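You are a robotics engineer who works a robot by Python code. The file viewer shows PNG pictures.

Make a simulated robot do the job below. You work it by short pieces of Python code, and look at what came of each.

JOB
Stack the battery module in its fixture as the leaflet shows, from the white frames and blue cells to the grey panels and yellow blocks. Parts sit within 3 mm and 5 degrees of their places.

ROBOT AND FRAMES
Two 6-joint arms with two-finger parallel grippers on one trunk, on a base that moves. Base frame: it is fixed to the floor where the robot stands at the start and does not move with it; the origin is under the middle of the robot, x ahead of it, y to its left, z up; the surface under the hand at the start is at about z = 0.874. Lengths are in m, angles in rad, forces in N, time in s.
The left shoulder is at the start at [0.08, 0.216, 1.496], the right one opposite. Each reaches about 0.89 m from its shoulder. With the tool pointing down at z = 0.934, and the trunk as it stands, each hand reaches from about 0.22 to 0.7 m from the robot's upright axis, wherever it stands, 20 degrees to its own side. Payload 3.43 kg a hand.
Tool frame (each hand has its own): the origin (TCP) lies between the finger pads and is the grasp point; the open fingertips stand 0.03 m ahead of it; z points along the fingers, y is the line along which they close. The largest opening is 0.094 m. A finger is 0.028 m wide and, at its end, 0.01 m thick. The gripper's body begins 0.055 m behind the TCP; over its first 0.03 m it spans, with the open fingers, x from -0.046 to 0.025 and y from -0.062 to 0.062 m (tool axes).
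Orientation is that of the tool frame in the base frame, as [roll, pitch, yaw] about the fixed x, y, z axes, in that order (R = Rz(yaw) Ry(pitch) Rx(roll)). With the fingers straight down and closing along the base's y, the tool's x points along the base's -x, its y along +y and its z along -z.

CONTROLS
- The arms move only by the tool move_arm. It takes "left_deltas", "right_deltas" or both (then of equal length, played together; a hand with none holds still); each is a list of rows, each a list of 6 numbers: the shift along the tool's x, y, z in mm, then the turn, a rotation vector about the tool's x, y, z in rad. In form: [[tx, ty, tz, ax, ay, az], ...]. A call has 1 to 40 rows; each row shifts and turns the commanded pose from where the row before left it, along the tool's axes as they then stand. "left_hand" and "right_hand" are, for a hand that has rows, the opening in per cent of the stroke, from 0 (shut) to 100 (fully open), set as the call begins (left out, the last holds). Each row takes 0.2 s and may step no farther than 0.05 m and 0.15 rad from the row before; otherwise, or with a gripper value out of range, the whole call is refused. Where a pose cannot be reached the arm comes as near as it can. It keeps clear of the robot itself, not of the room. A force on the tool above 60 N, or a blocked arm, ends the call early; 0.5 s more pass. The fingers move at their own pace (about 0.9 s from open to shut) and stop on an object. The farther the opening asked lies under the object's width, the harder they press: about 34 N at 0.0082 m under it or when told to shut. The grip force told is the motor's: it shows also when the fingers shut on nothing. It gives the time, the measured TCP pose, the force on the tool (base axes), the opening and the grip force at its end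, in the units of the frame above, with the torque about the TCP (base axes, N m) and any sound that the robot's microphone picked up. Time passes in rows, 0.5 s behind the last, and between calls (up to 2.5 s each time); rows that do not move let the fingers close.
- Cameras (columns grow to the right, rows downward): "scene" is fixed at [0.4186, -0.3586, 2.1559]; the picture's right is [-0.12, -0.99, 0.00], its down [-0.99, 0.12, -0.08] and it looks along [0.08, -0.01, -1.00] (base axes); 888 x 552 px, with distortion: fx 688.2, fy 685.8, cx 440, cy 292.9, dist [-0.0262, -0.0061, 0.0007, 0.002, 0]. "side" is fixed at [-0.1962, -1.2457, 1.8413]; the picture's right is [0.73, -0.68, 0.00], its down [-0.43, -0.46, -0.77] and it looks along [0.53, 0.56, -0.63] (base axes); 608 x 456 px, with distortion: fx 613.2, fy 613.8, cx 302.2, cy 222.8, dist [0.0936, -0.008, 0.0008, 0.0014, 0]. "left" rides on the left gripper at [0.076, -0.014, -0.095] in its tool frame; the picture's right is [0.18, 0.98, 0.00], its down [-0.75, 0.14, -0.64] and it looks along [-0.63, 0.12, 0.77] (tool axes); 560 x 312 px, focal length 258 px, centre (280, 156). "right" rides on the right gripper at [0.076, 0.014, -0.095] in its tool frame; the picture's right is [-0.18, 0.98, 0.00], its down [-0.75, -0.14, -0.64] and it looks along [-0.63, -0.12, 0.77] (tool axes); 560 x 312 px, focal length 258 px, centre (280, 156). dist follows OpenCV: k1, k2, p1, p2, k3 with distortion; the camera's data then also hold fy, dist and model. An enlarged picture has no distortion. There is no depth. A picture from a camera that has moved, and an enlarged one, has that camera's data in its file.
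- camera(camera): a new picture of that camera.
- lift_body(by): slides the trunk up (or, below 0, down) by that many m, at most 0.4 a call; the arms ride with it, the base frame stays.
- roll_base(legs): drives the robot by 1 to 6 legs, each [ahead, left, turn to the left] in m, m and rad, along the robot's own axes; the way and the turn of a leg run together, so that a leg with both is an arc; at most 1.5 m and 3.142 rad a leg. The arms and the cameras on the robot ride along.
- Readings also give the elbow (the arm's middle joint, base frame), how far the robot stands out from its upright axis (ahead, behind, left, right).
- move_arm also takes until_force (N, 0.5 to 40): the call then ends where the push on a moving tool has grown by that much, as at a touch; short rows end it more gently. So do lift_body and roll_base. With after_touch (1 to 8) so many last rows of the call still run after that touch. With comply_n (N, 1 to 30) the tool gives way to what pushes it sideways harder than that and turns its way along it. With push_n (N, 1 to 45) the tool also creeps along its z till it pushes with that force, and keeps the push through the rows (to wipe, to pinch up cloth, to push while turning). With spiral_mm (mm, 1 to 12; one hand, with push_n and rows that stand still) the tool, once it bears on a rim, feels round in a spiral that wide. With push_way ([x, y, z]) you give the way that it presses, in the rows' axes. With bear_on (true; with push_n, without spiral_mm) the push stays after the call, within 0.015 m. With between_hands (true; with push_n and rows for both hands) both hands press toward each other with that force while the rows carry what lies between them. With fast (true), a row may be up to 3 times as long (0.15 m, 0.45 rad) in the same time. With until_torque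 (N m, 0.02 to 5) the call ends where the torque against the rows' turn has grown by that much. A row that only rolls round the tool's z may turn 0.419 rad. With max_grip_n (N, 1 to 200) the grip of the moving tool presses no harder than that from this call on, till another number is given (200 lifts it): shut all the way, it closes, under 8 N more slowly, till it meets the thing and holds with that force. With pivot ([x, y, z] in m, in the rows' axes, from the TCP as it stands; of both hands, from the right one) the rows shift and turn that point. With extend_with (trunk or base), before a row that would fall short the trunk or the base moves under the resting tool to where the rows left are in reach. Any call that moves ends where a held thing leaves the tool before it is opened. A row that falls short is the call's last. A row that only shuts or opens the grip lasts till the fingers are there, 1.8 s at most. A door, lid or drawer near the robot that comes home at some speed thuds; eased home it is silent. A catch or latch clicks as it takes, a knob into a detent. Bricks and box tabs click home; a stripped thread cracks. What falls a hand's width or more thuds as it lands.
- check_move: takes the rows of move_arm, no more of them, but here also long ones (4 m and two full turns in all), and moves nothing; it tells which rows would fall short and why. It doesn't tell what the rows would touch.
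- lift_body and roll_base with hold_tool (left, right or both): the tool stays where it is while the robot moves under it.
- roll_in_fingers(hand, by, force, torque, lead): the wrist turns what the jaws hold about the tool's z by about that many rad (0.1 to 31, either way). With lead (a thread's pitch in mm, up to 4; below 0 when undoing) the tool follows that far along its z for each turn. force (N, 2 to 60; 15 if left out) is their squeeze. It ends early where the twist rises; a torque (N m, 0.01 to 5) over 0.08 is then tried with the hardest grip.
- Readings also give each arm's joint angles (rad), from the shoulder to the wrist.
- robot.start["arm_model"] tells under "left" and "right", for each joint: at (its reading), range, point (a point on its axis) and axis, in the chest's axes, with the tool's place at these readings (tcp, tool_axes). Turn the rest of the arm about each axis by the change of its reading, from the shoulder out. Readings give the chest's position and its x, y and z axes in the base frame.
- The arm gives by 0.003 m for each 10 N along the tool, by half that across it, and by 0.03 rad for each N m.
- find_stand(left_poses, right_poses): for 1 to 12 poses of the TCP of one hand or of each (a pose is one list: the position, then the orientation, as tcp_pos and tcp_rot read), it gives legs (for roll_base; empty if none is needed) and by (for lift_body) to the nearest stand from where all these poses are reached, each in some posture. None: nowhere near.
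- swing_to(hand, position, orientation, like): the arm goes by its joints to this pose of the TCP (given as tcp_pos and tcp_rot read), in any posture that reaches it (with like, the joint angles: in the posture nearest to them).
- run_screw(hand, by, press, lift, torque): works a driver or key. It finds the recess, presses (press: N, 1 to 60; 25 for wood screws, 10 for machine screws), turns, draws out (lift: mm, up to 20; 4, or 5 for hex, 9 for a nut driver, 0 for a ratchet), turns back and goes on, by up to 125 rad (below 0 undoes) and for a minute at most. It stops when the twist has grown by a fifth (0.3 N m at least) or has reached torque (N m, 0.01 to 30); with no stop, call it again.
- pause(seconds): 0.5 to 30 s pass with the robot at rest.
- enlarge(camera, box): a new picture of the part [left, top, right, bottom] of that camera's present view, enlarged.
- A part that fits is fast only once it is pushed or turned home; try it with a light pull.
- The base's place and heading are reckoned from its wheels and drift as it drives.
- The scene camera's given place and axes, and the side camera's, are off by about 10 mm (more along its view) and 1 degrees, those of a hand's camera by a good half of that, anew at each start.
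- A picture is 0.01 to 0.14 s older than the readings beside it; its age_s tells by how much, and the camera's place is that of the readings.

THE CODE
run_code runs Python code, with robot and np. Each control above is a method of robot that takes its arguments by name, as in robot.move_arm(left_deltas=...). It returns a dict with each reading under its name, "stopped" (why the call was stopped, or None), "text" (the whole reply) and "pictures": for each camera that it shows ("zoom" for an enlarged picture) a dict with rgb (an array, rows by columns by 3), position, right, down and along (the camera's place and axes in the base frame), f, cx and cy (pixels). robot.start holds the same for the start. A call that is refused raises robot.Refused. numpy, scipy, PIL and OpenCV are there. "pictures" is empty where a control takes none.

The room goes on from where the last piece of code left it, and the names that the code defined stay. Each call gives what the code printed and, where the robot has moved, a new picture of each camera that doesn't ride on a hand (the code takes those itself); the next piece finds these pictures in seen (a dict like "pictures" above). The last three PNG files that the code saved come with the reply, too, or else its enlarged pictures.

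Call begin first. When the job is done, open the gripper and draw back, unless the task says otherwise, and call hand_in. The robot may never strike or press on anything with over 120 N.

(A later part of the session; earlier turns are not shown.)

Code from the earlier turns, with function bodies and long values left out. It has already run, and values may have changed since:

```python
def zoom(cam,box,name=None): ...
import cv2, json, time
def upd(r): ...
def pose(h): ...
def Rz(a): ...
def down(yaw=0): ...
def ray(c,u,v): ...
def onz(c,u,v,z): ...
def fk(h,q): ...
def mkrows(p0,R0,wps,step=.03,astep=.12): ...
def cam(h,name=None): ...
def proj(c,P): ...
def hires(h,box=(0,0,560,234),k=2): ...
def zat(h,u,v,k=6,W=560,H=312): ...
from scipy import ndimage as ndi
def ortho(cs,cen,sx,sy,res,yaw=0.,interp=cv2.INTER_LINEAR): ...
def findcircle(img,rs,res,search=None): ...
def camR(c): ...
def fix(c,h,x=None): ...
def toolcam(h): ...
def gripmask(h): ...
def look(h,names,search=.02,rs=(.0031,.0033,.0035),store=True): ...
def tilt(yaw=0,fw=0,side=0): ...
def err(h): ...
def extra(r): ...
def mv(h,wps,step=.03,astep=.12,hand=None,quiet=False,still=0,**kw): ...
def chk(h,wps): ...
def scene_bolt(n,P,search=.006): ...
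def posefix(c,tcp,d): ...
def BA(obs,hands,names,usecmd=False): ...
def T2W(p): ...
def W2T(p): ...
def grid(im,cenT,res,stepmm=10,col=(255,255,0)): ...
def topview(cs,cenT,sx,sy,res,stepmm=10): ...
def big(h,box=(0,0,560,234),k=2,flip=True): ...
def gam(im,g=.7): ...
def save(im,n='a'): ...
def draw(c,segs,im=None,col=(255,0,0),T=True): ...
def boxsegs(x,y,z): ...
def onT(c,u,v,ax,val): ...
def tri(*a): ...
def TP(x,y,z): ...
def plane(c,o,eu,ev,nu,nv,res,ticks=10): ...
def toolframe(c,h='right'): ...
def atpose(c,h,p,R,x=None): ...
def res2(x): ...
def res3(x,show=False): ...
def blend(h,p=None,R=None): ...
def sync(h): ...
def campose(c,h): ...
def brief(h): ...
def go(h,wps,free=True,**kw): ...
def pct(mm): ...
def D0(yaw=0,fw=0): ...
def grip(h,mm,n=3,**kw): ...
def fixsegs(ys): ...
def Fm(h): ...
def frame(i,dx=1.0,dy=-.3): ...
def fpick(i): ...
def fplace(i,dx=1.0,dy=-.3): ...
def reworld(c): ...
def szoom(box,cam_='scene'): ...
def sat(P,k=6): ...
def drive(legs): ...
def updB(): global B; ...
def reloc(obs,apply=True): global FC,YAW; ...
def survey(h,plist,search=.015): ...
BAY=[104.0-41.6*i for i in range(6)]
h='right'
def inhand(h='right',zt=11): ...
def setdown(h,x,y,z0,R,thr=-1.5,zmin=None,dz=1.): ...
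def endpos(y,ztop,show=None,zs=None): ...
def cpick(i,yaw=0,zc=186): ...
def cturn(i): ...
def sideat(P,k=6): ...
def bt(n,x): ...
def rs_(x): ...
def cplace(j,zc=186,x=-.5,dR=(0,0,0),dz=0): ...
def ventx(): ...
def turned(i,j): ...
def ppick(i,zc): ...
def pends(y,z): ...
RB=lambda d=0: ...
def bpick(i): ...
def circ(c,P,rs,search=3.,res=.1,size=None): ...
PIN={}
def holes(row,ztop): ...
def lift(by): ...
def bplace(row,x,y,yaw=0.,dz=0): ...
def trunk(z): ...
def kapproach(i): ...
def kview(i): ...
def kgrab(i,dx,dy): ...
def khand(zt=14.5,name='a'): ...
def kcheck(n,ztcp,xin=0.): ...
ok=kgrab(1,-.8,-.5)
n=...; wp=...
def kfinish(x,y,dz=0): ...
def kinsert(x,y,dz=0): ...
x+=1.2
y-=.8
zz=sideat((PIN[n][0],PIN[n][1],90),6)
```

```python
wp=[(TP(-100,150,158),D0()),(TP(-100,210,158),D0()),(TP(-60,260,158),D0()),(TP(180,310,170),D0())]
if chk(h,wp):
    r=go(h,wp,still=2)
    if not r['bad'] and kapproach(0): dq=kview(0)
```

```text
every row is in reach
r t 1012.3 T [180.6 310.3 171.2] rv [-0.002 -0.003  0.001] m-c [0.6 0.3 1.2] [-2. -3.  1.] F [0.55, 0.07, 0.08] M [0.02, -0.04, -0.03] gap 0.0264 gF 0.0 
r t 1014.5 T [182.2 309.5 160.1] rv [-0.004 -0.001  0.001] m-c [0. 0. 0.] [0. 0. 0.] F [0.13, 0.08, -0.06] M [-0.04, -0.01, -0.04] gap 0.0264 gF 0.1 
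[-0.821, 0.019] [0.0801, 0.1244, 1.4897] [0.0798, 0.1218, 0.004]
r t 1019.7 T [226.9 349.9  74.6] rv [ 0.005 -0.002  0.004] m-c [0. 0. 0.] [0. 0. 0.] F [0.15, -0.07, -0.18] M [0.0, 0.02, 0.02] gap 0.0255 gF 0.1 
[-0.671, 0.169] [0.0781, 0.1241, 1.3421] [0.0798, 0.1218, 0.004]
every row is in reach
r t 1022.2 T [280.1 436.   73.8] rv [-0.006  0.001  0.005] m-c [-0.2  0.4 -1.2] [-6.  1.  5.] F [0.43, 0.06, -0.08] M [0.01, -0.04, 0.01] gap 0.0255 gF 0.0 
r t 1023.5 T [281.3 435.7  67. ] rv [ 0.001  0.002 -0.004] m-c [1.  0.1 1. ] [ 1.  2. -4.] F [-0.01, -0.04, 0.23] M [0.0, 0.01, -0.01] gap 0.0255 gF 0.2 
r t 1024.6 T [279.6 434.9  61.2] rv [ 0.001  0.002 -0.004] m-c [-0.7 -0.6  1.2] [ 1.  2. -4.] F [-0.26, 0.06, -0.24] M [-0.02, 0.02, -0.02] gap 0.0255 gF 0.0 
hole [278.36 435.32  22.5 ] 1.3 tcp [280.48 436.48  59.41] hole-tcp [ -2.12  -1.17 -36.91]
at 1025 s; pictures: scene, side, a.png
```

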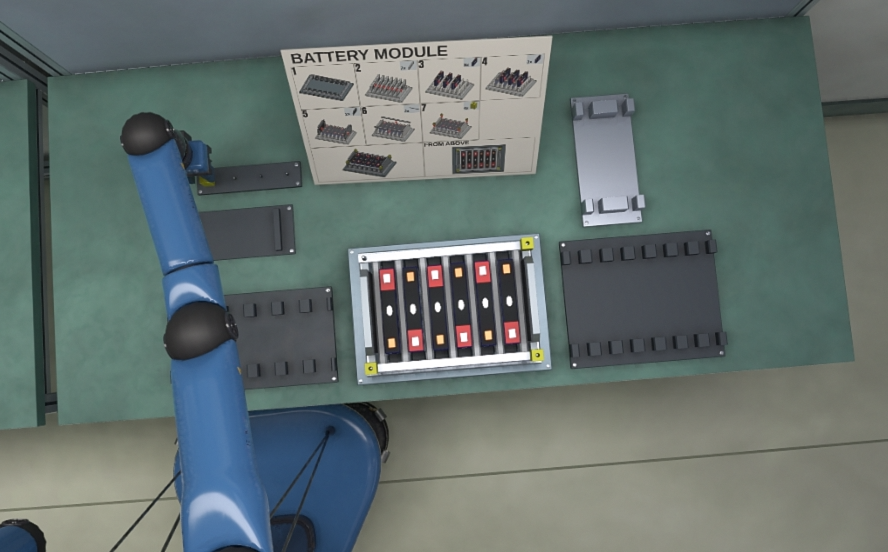

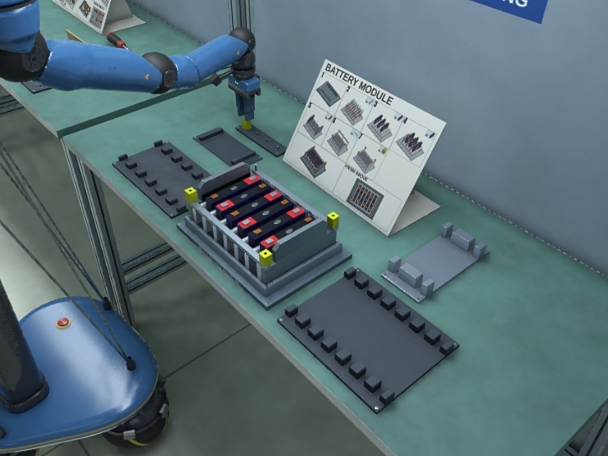

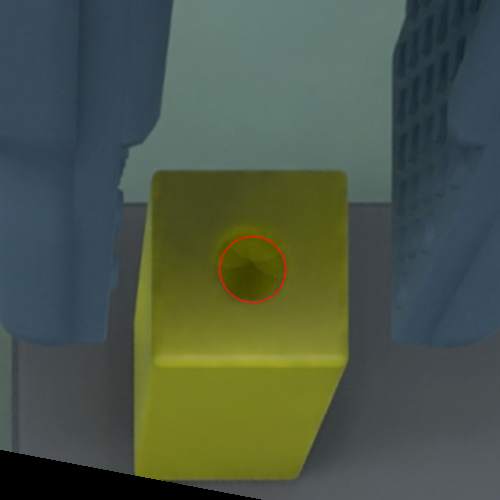

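```python
ok=kgrab(0,-1.5,-.9); print(ok)
if ok:
    Q,s_=khand(name='b')
    trunk(1.495)
    n='FL'; x,y=PIN[n][0]-1.5,PIN[n][1]
    wp=[(TP(130,220,155),D0()),(TP(x,y,152),D0())]
    if chk(h,[(TP(200,330,170),D0())]+wp+[(TP(x,y,118),D0())]):
        go(h,(TP(200,330,170),D0()),still=3)
        r=go(h,wp,step=.02,still=3)
        if not r['bad']:
            go(h,(TP(x,y,148),D0()),step=.003,still=3)
            go(h,(TP(x,y,145),D0()),step=.002,still=3)
            out=kcheck(n,145)
```

```text
r t 1025.7 T [278.9 434.6  55.3] rv [ 0.001  0.002 -0.004] m-c [ 0.1 -0.1 -1.7] [ 1.  2. -4.] F [0.18, 0.29, -0.15] M [0.0, -0.01, 0.04] gap 0.0255 gF 0.0 
r t 1028.5 T [278.5 434.1  36. ] rv [ 0.001  0.002 -0.004] m-c [-0.3 -0.6 -1. ] [ 1.  2. -4.] F [0.18, -0.15, -0.16] M [0.0, -0.01, 0.03] gap 0.0255 gF 0.1 
r t 1030.1 T [278.2 434.3  35.8] rv [ 0.001  0.002 -0.004] m-c [-0.6 -0.3 -1.1] [ 1.  2. -4.] F [0.03, 0.0, 0.14] M [-0.01, 0.03, 0.01] gap 0.0196 gF 20.8 
r t 1032.5 T [277.6 434.9  51.2] rv [ 0.001  0.002 -0.004] m-c [-1.1  0.2 -0.8] [ 1.  2. -4.] F [-0.06, 0.2, 0.01] M [0.01, 0.0, -0.03] gap 0.0196 gF 20.7 
r t 1035.9 T [247.6 348.8  78.4] rv [ 0.001  0.001 -0.004] m-c [-2.5 -1.1  0.4] [ 1.  1. -4.] F [-0.06, -0.08, 0.01] M [0.02, -0.04, -0.03] gap 0.0196 gF 19.7 
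True
in hand [  0.27   0.53 -14.5 ] 0.6 3.3
r t 1039.9 T [248.4 350.3 230.3] rv [ 0.001  0.002 -0.004] m-c [0. 0. 0.] [0. 0. 0.] F [-0.42, -0.08, -0.14] M [0.0, -0.03, 0.04] gap 0.0196 gF 20.4 
[-0.824, 0.016] [0.0797, 0.1252, 1.4914] [0.0798, 0.1218, 0.004]
every row is in reach
r t 1041.1 T [200.9 326.7 170.4] rv [-0.001  0.002  0.004] m-c [ 0.8 -3.3  0.4] [-1.  2.  4.] F [-0.06, -0.23, 0.03] M [-0.03, 0.01, 0.01] gap 0.0196 gF 20.7 
r t 1044.6 T [ 94.  140.4 152.5] rv [-0.001 -0.006  0.005] m-c [-0.2 -1.3  0.5] [-1. -6.  5.] F [0.12, 0.07, -0.08] M [-0.02, 0.02, 0.01] gap 0.0196 gF 20.2 
r t 1045.7 T [ 94.2 141.5 148.7] rv [-0.001 -0.006  0.005] m-c [-0.  -0.2  0.7] [-1. -6.  5.] F [-0.16, -0.26, -0.03] M [0.02, -0.02, 0.01] gap 0.0196 gF 20.2 
r t 1046.8 T [ 94.  140.7 143.7] rv [-0.001 -0.006  0.005] m-c [-0.2 -1.  -1.3] [-1. -6.  5.] F [0.21, 0.08, -0.1] M [0.01, 0.03, 0.02] gap 0.0196 gF 20.3 
tcp(cam) [ 94.33 140.84 145.27] e [ 0.809 -0.588  0.   ]
at 1047 s; pictures: scene, side, b.png, a.png
```

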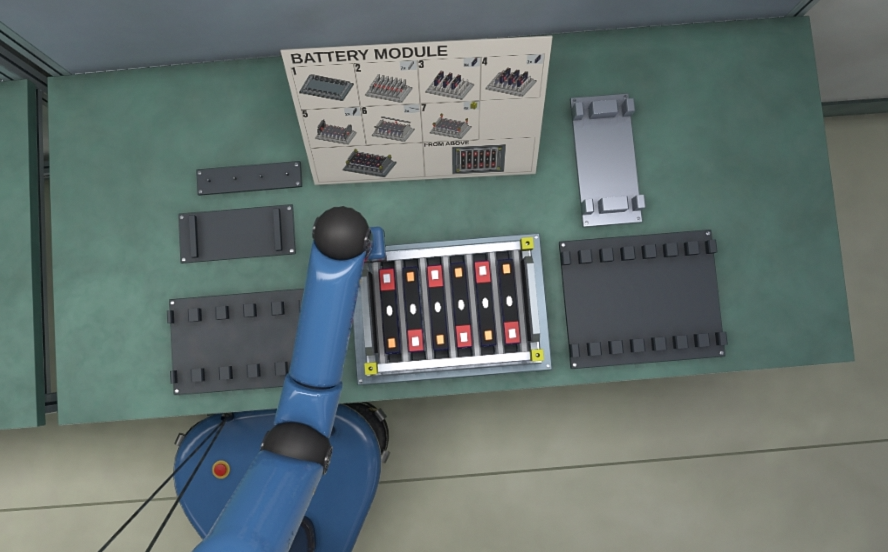

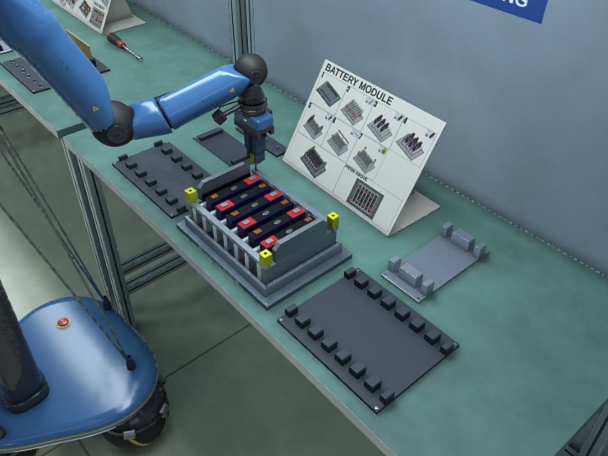

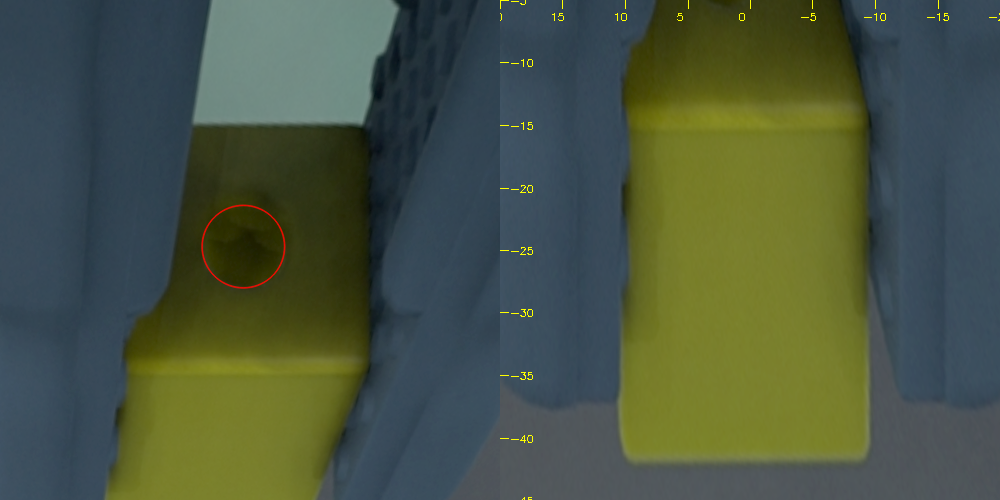

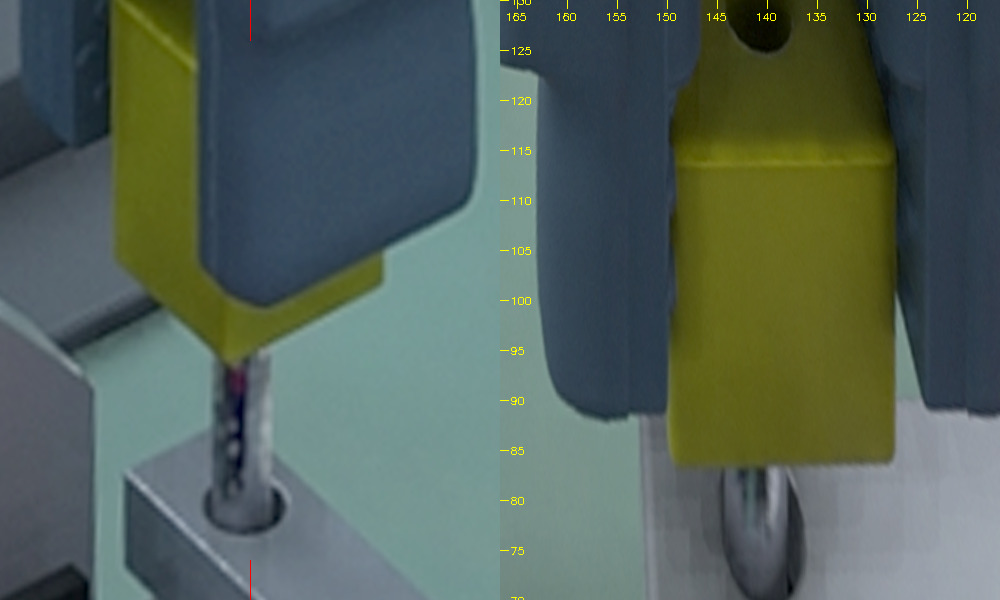

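```python
x-=.7; y+=.1
ok=kinsert(x,y,0.5); print(ok)
zz=sideat((PIN[n][0],PIN[n][1],90),6); save(gam(zz['rgb']),'a')
```

```text
r t 1047.9 T [ 94.8 140.4 141.6] rv [-0.001  0.001 -0.002] m-c [ 1.2 -1.5 -1.2] [-1.  1. -2.] F [-0.14, 0.46, 0.13] M [0.0, 0.01, 0.01] gap 0.0196 gF 20.1 
r t 1051.5 T [ 91.9 141.3 131. ] rv [-0.001  0.001 -0.002] m-c [-1.6 -0.4 -1.5] [-1.  1. -2.] F [0.0, -0.08, 0.17] M [-0.02, 0.03, -0.03] gap 0.0196 gF 20.5 
r t 1053.9 T [ 93.3 141.6 125. ] rv [-0.003  0.001 -0.002] m-c [-0.2 -0.2  0.5] [-3.  1. -2.] F [-0.17, -0.62, 0.33] M [-0.01, 0.03, 0.0] gap 0.0196 gF 20.5 
123.5 [-0.5 -0.6  0.4] | 122.5 [0.4 0.  0.5] | 121.5 [ 0.5 -0.4 -0.1] |    >> heard: snap
120.5 [ 0.7 -0.8  3.6] | 119.5 [ 1.5 -1.2  6.9] | 
r t 1058.4 T [ 94.2 142.  122.5] rv [0.    0.    0.001] m-c [0.7 0.2 3. ] [ 0. -0.  1.] F [1.44, -1.24, 6.87] M [0.02, 0.09, -0.03] gap 0.0196 gF 20.2 
r t 1060.7 T [ 94.4 141.9 122.2] rv [0.    0.    0.001] m-c [0.9 0.1 1.7] [ 0. -0.  1.] F [0.04, -0.06, 0.64] M [0.01, 0.03, -0.03] gap 0.0266 gF 0.1 
r t 1063.2 T [ 92.6 141.5 146.1] rv [0.    0.    0.001] m-c [-0.9 -0.3  0.1] [ 0. -0.  1.] F [0.11, 0.01, -0.06] M [0.02, -0.03, -0.01] gap 0.0266 gF 0.1 
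True
at 1064 s; pictures: scene, side, a.png
```

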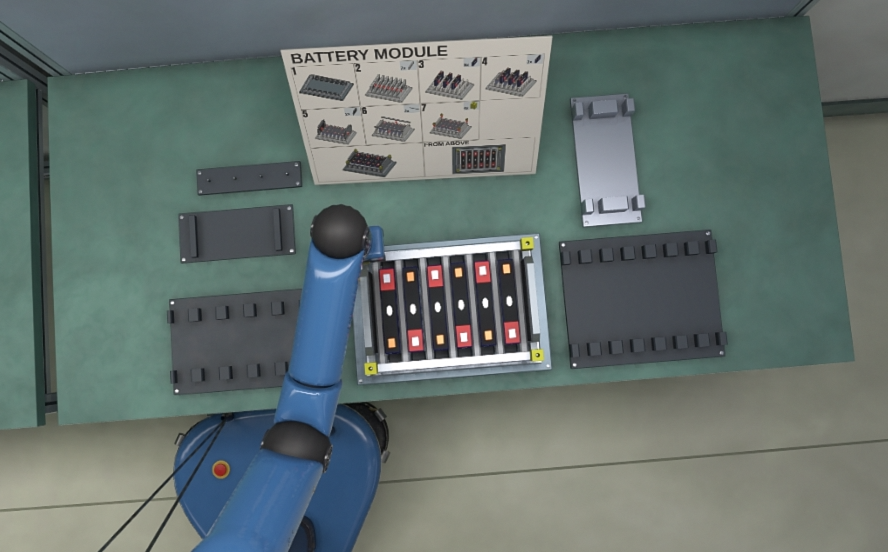

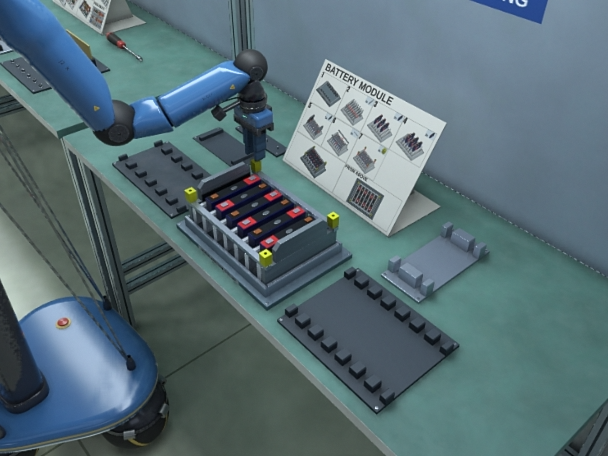

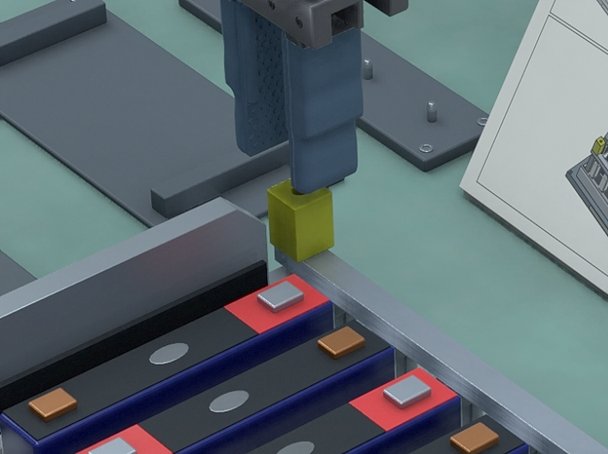

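```python
wp=[(TP(110,150,162),D0()),(TP(130,300,165),D0()),(TP(100,520,165),D0())]
if chk(h,wp):
    go(h,wp,still=2); grip(h,94,5)
zs=szoom([340,228,565,390]); save(plane(zs,[125,185,95],[0,-1,0],[-1,0,0],370,250,.33),'a')
zd=szoom([165,150,365,310],'side'); save(gam(cv2.resize(zd['rgb'],None,fx=1.8,fy=1.8,interpolation=cv2.INTER_CUBIC)),'b')
ims=[]
for n in PIN:
    p=PIN[n]; c1=sat((p[0],p[1],106)); c2=sideat((p[0],p[1],106))
    Q1,s1_,_,i1=circ(c1,(p[0],p[1],106.5),(3.3,3.5,3.7),3.,.1,30); Q2,s2_,_,i2=circ(c2,(p[0],p[1],106.5),(3.3,3.5,3.7),4.,.1,30)
    P,e=tri((c1,*proj(c1,TP(*Q1))),(c2,*proj(c2,TP(*Q2))))
    im0=plane(c1,[Q1[0]+15,Q1[1]+15,106.5],[0,-1,0],[-1,0,0],30,30,.1,ticks=0).astype(float)
    m=ndi.binary_fill_holes((im0[...,0]>170)&(im0[...,2]<120)); lab,_=ndi.label(m); rect=cv2.minAreaRect(cv2.findNonZero((lab==lab[150,150]).astype(np.uint8)))
    print(n,'top centre',P,e,'from pin',(Q1-p)[:2].round(2),'turn',round(-((rect[2]+45)%90-45),1),np.round(rect[1])); ims.append(np.vstack([i1,i2]))
save(np.hstack(ims),'c')
for j in range(6): print('cell',j+1,endpos(BAY[j],91))
```

```text
every row is in reach
r t 1067.7 T [ 99.4 518.6 164.5] rv [0.    0.    0.001] m-c [-0.6 -1.4 -0.5] [ 0. -0.  1.] F [-0.22, 0.37, 0.18] M [-0.03, 0.01, 0.0] gap 0.0266 gF 0.2 
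r t 1069.5 T [100.4 518.9 164.3] rv [0.    0.    0.001] m-c [ 0.5 -0.9 -0.6] [ 0. -0.  1.] F [-0.04, -0.11, 0.09] M [0.02, 0.04, 0.01] gap 0.0936 gF 0.1 
NL top centre [-96.77 141.87 107.56] [0.42, 0.42] from pin [0.01 0.07] turn -0.0 [195. 194.]
NR top centre [ -96.74 -141.87  107.49] [0.54, 0.54] from pin [ 0.07 -0.22] turn -0.5 [194. 193.]
FL top centre [ 95.34 141.89 108.1 ] [0.61, 0.61] from pin [0.32 0.02] turn -0.0 [193. 194.]
FR top centre [  95.31 -141.74  107.87] [0.48, 0.48] from pin [ 0.19 -0.26] turn -0.0 [194. 194.]
cell 1 [-0.22 -0.6  25.2 ]
cell 2 [-0.73  0.2  25.4 ]
cell 3 [-0.96 -0.55 25.3 ]
cell 4 [-0.17  0.4  25.4 ]
cell 5 [-0.26  0.15 25.3 ]
cell 6 [-0.53  0.7  25.2 ]
at 1070 s; pictures: scene, side, a.png, b.png, c.png
```

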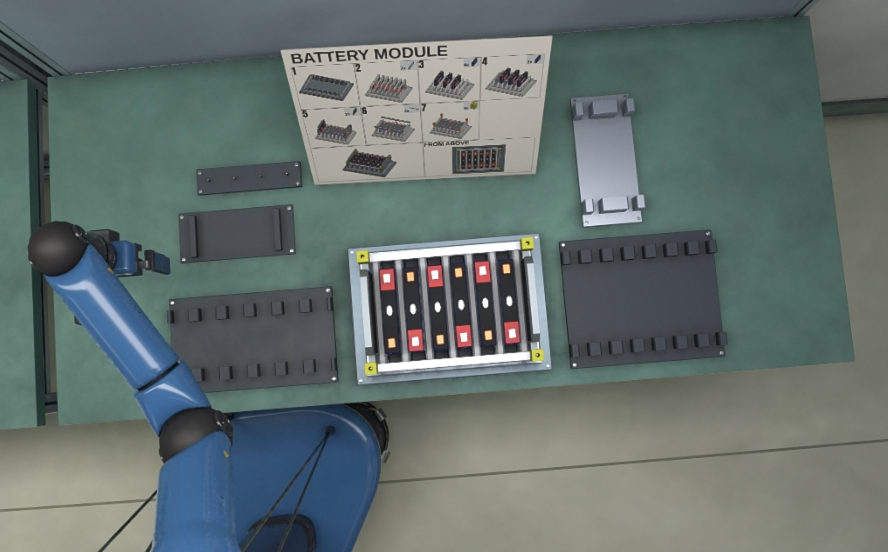

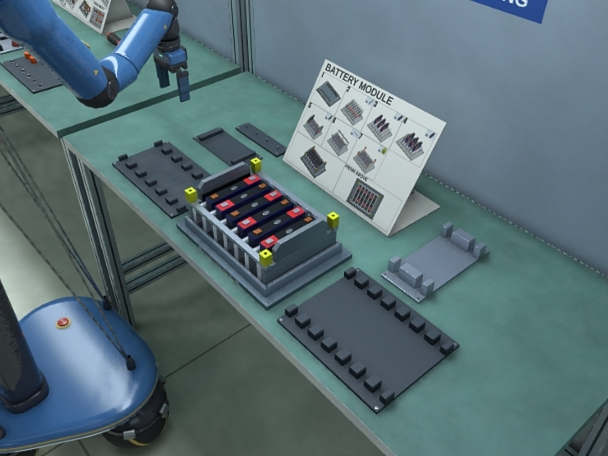

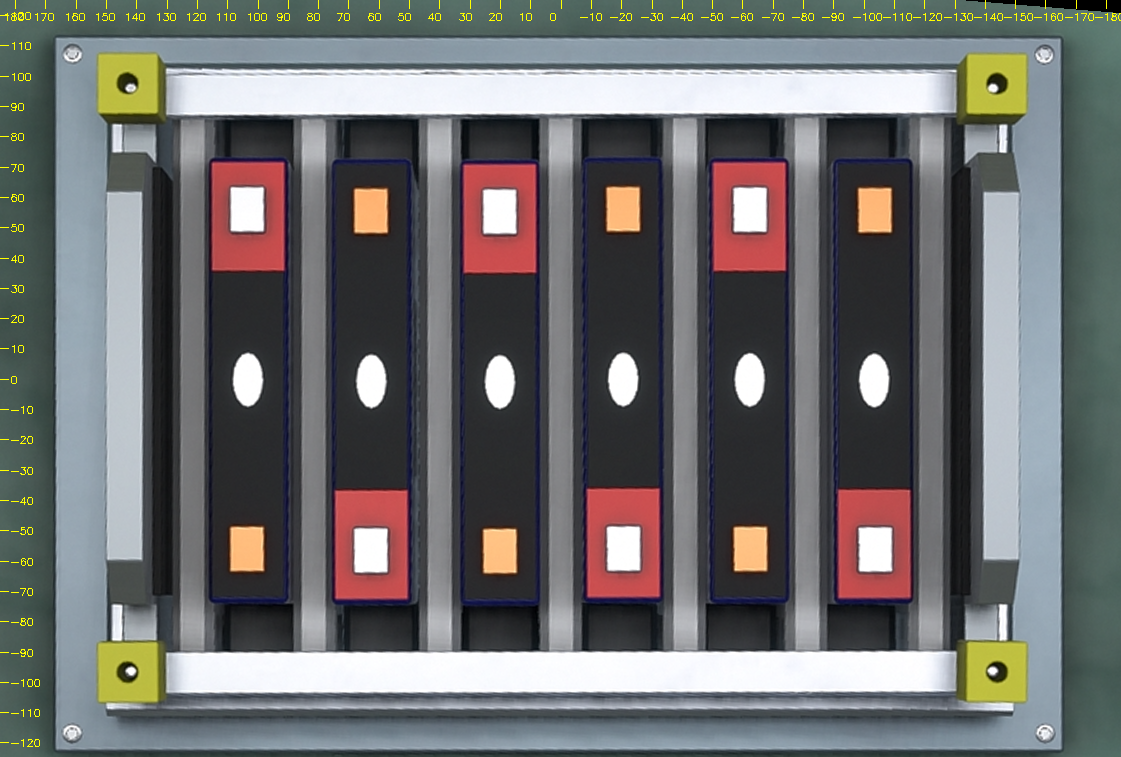

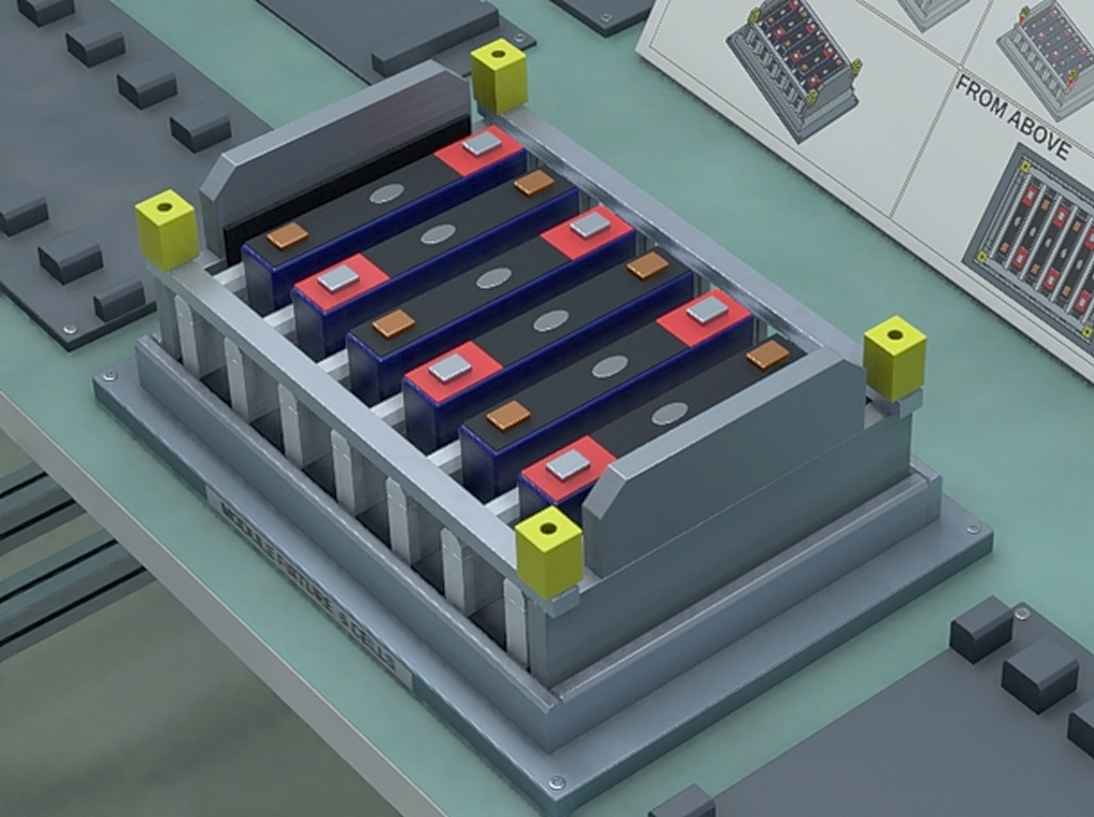

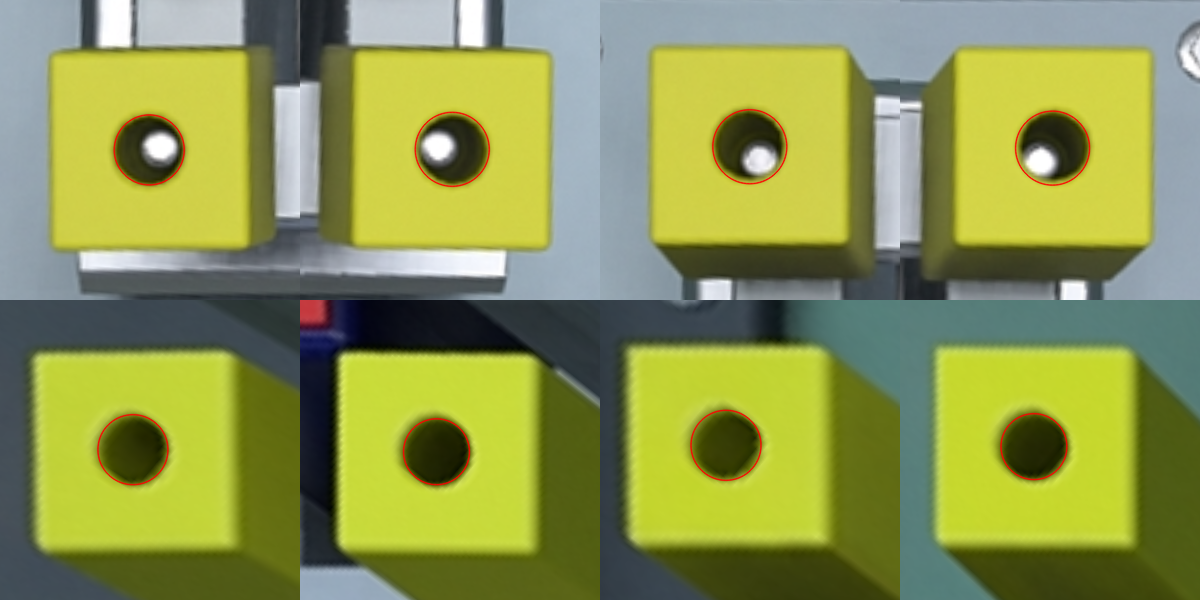

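```python
ims=[]
for n in ('NR','FR'):
    p=PIN[n]; c2=sideat((p[0],p[1],85)); ims.append(gam(plane(c2,[p[0]-25,-151.7,118],[1,0,0],[0,0,-1],50,62,.1,ticks=5)))
save(np.hstack(ims),'a')
c2=sideat((-100,0,70),3.5); save(gam(plane(c2,[-103.5,165,115],[0,-1,0],[0,0,-1],330,95,.28)),'b')
```

```text
at 1070 s; pictures: a.png, b.png
```

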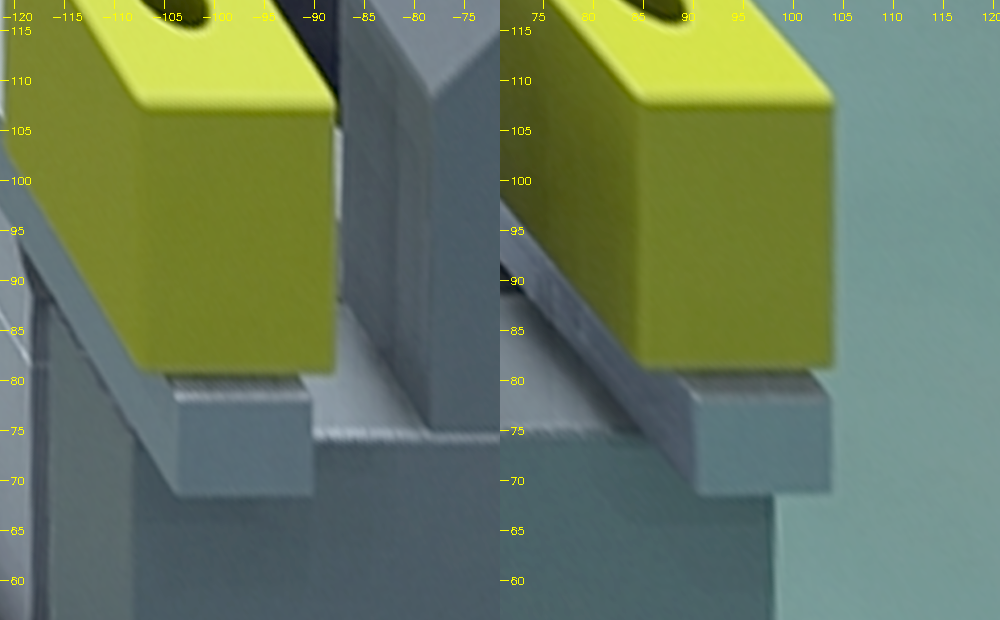

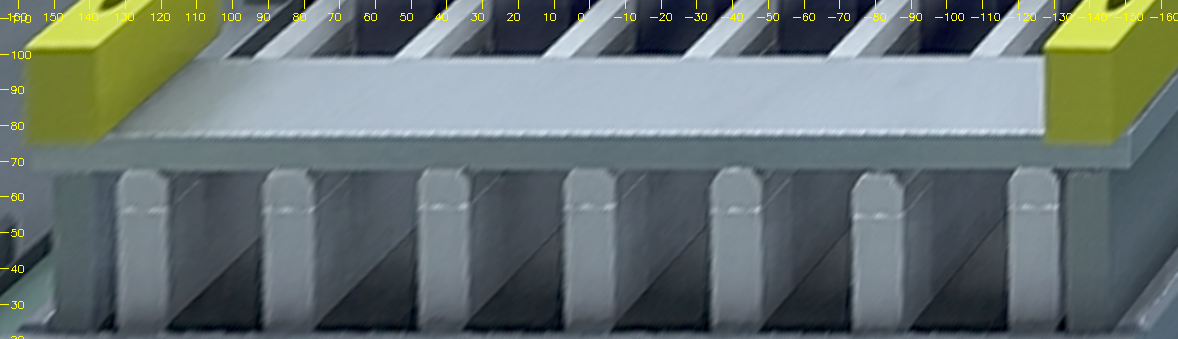

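Request:
hand_in()

```text
Handed in.
```

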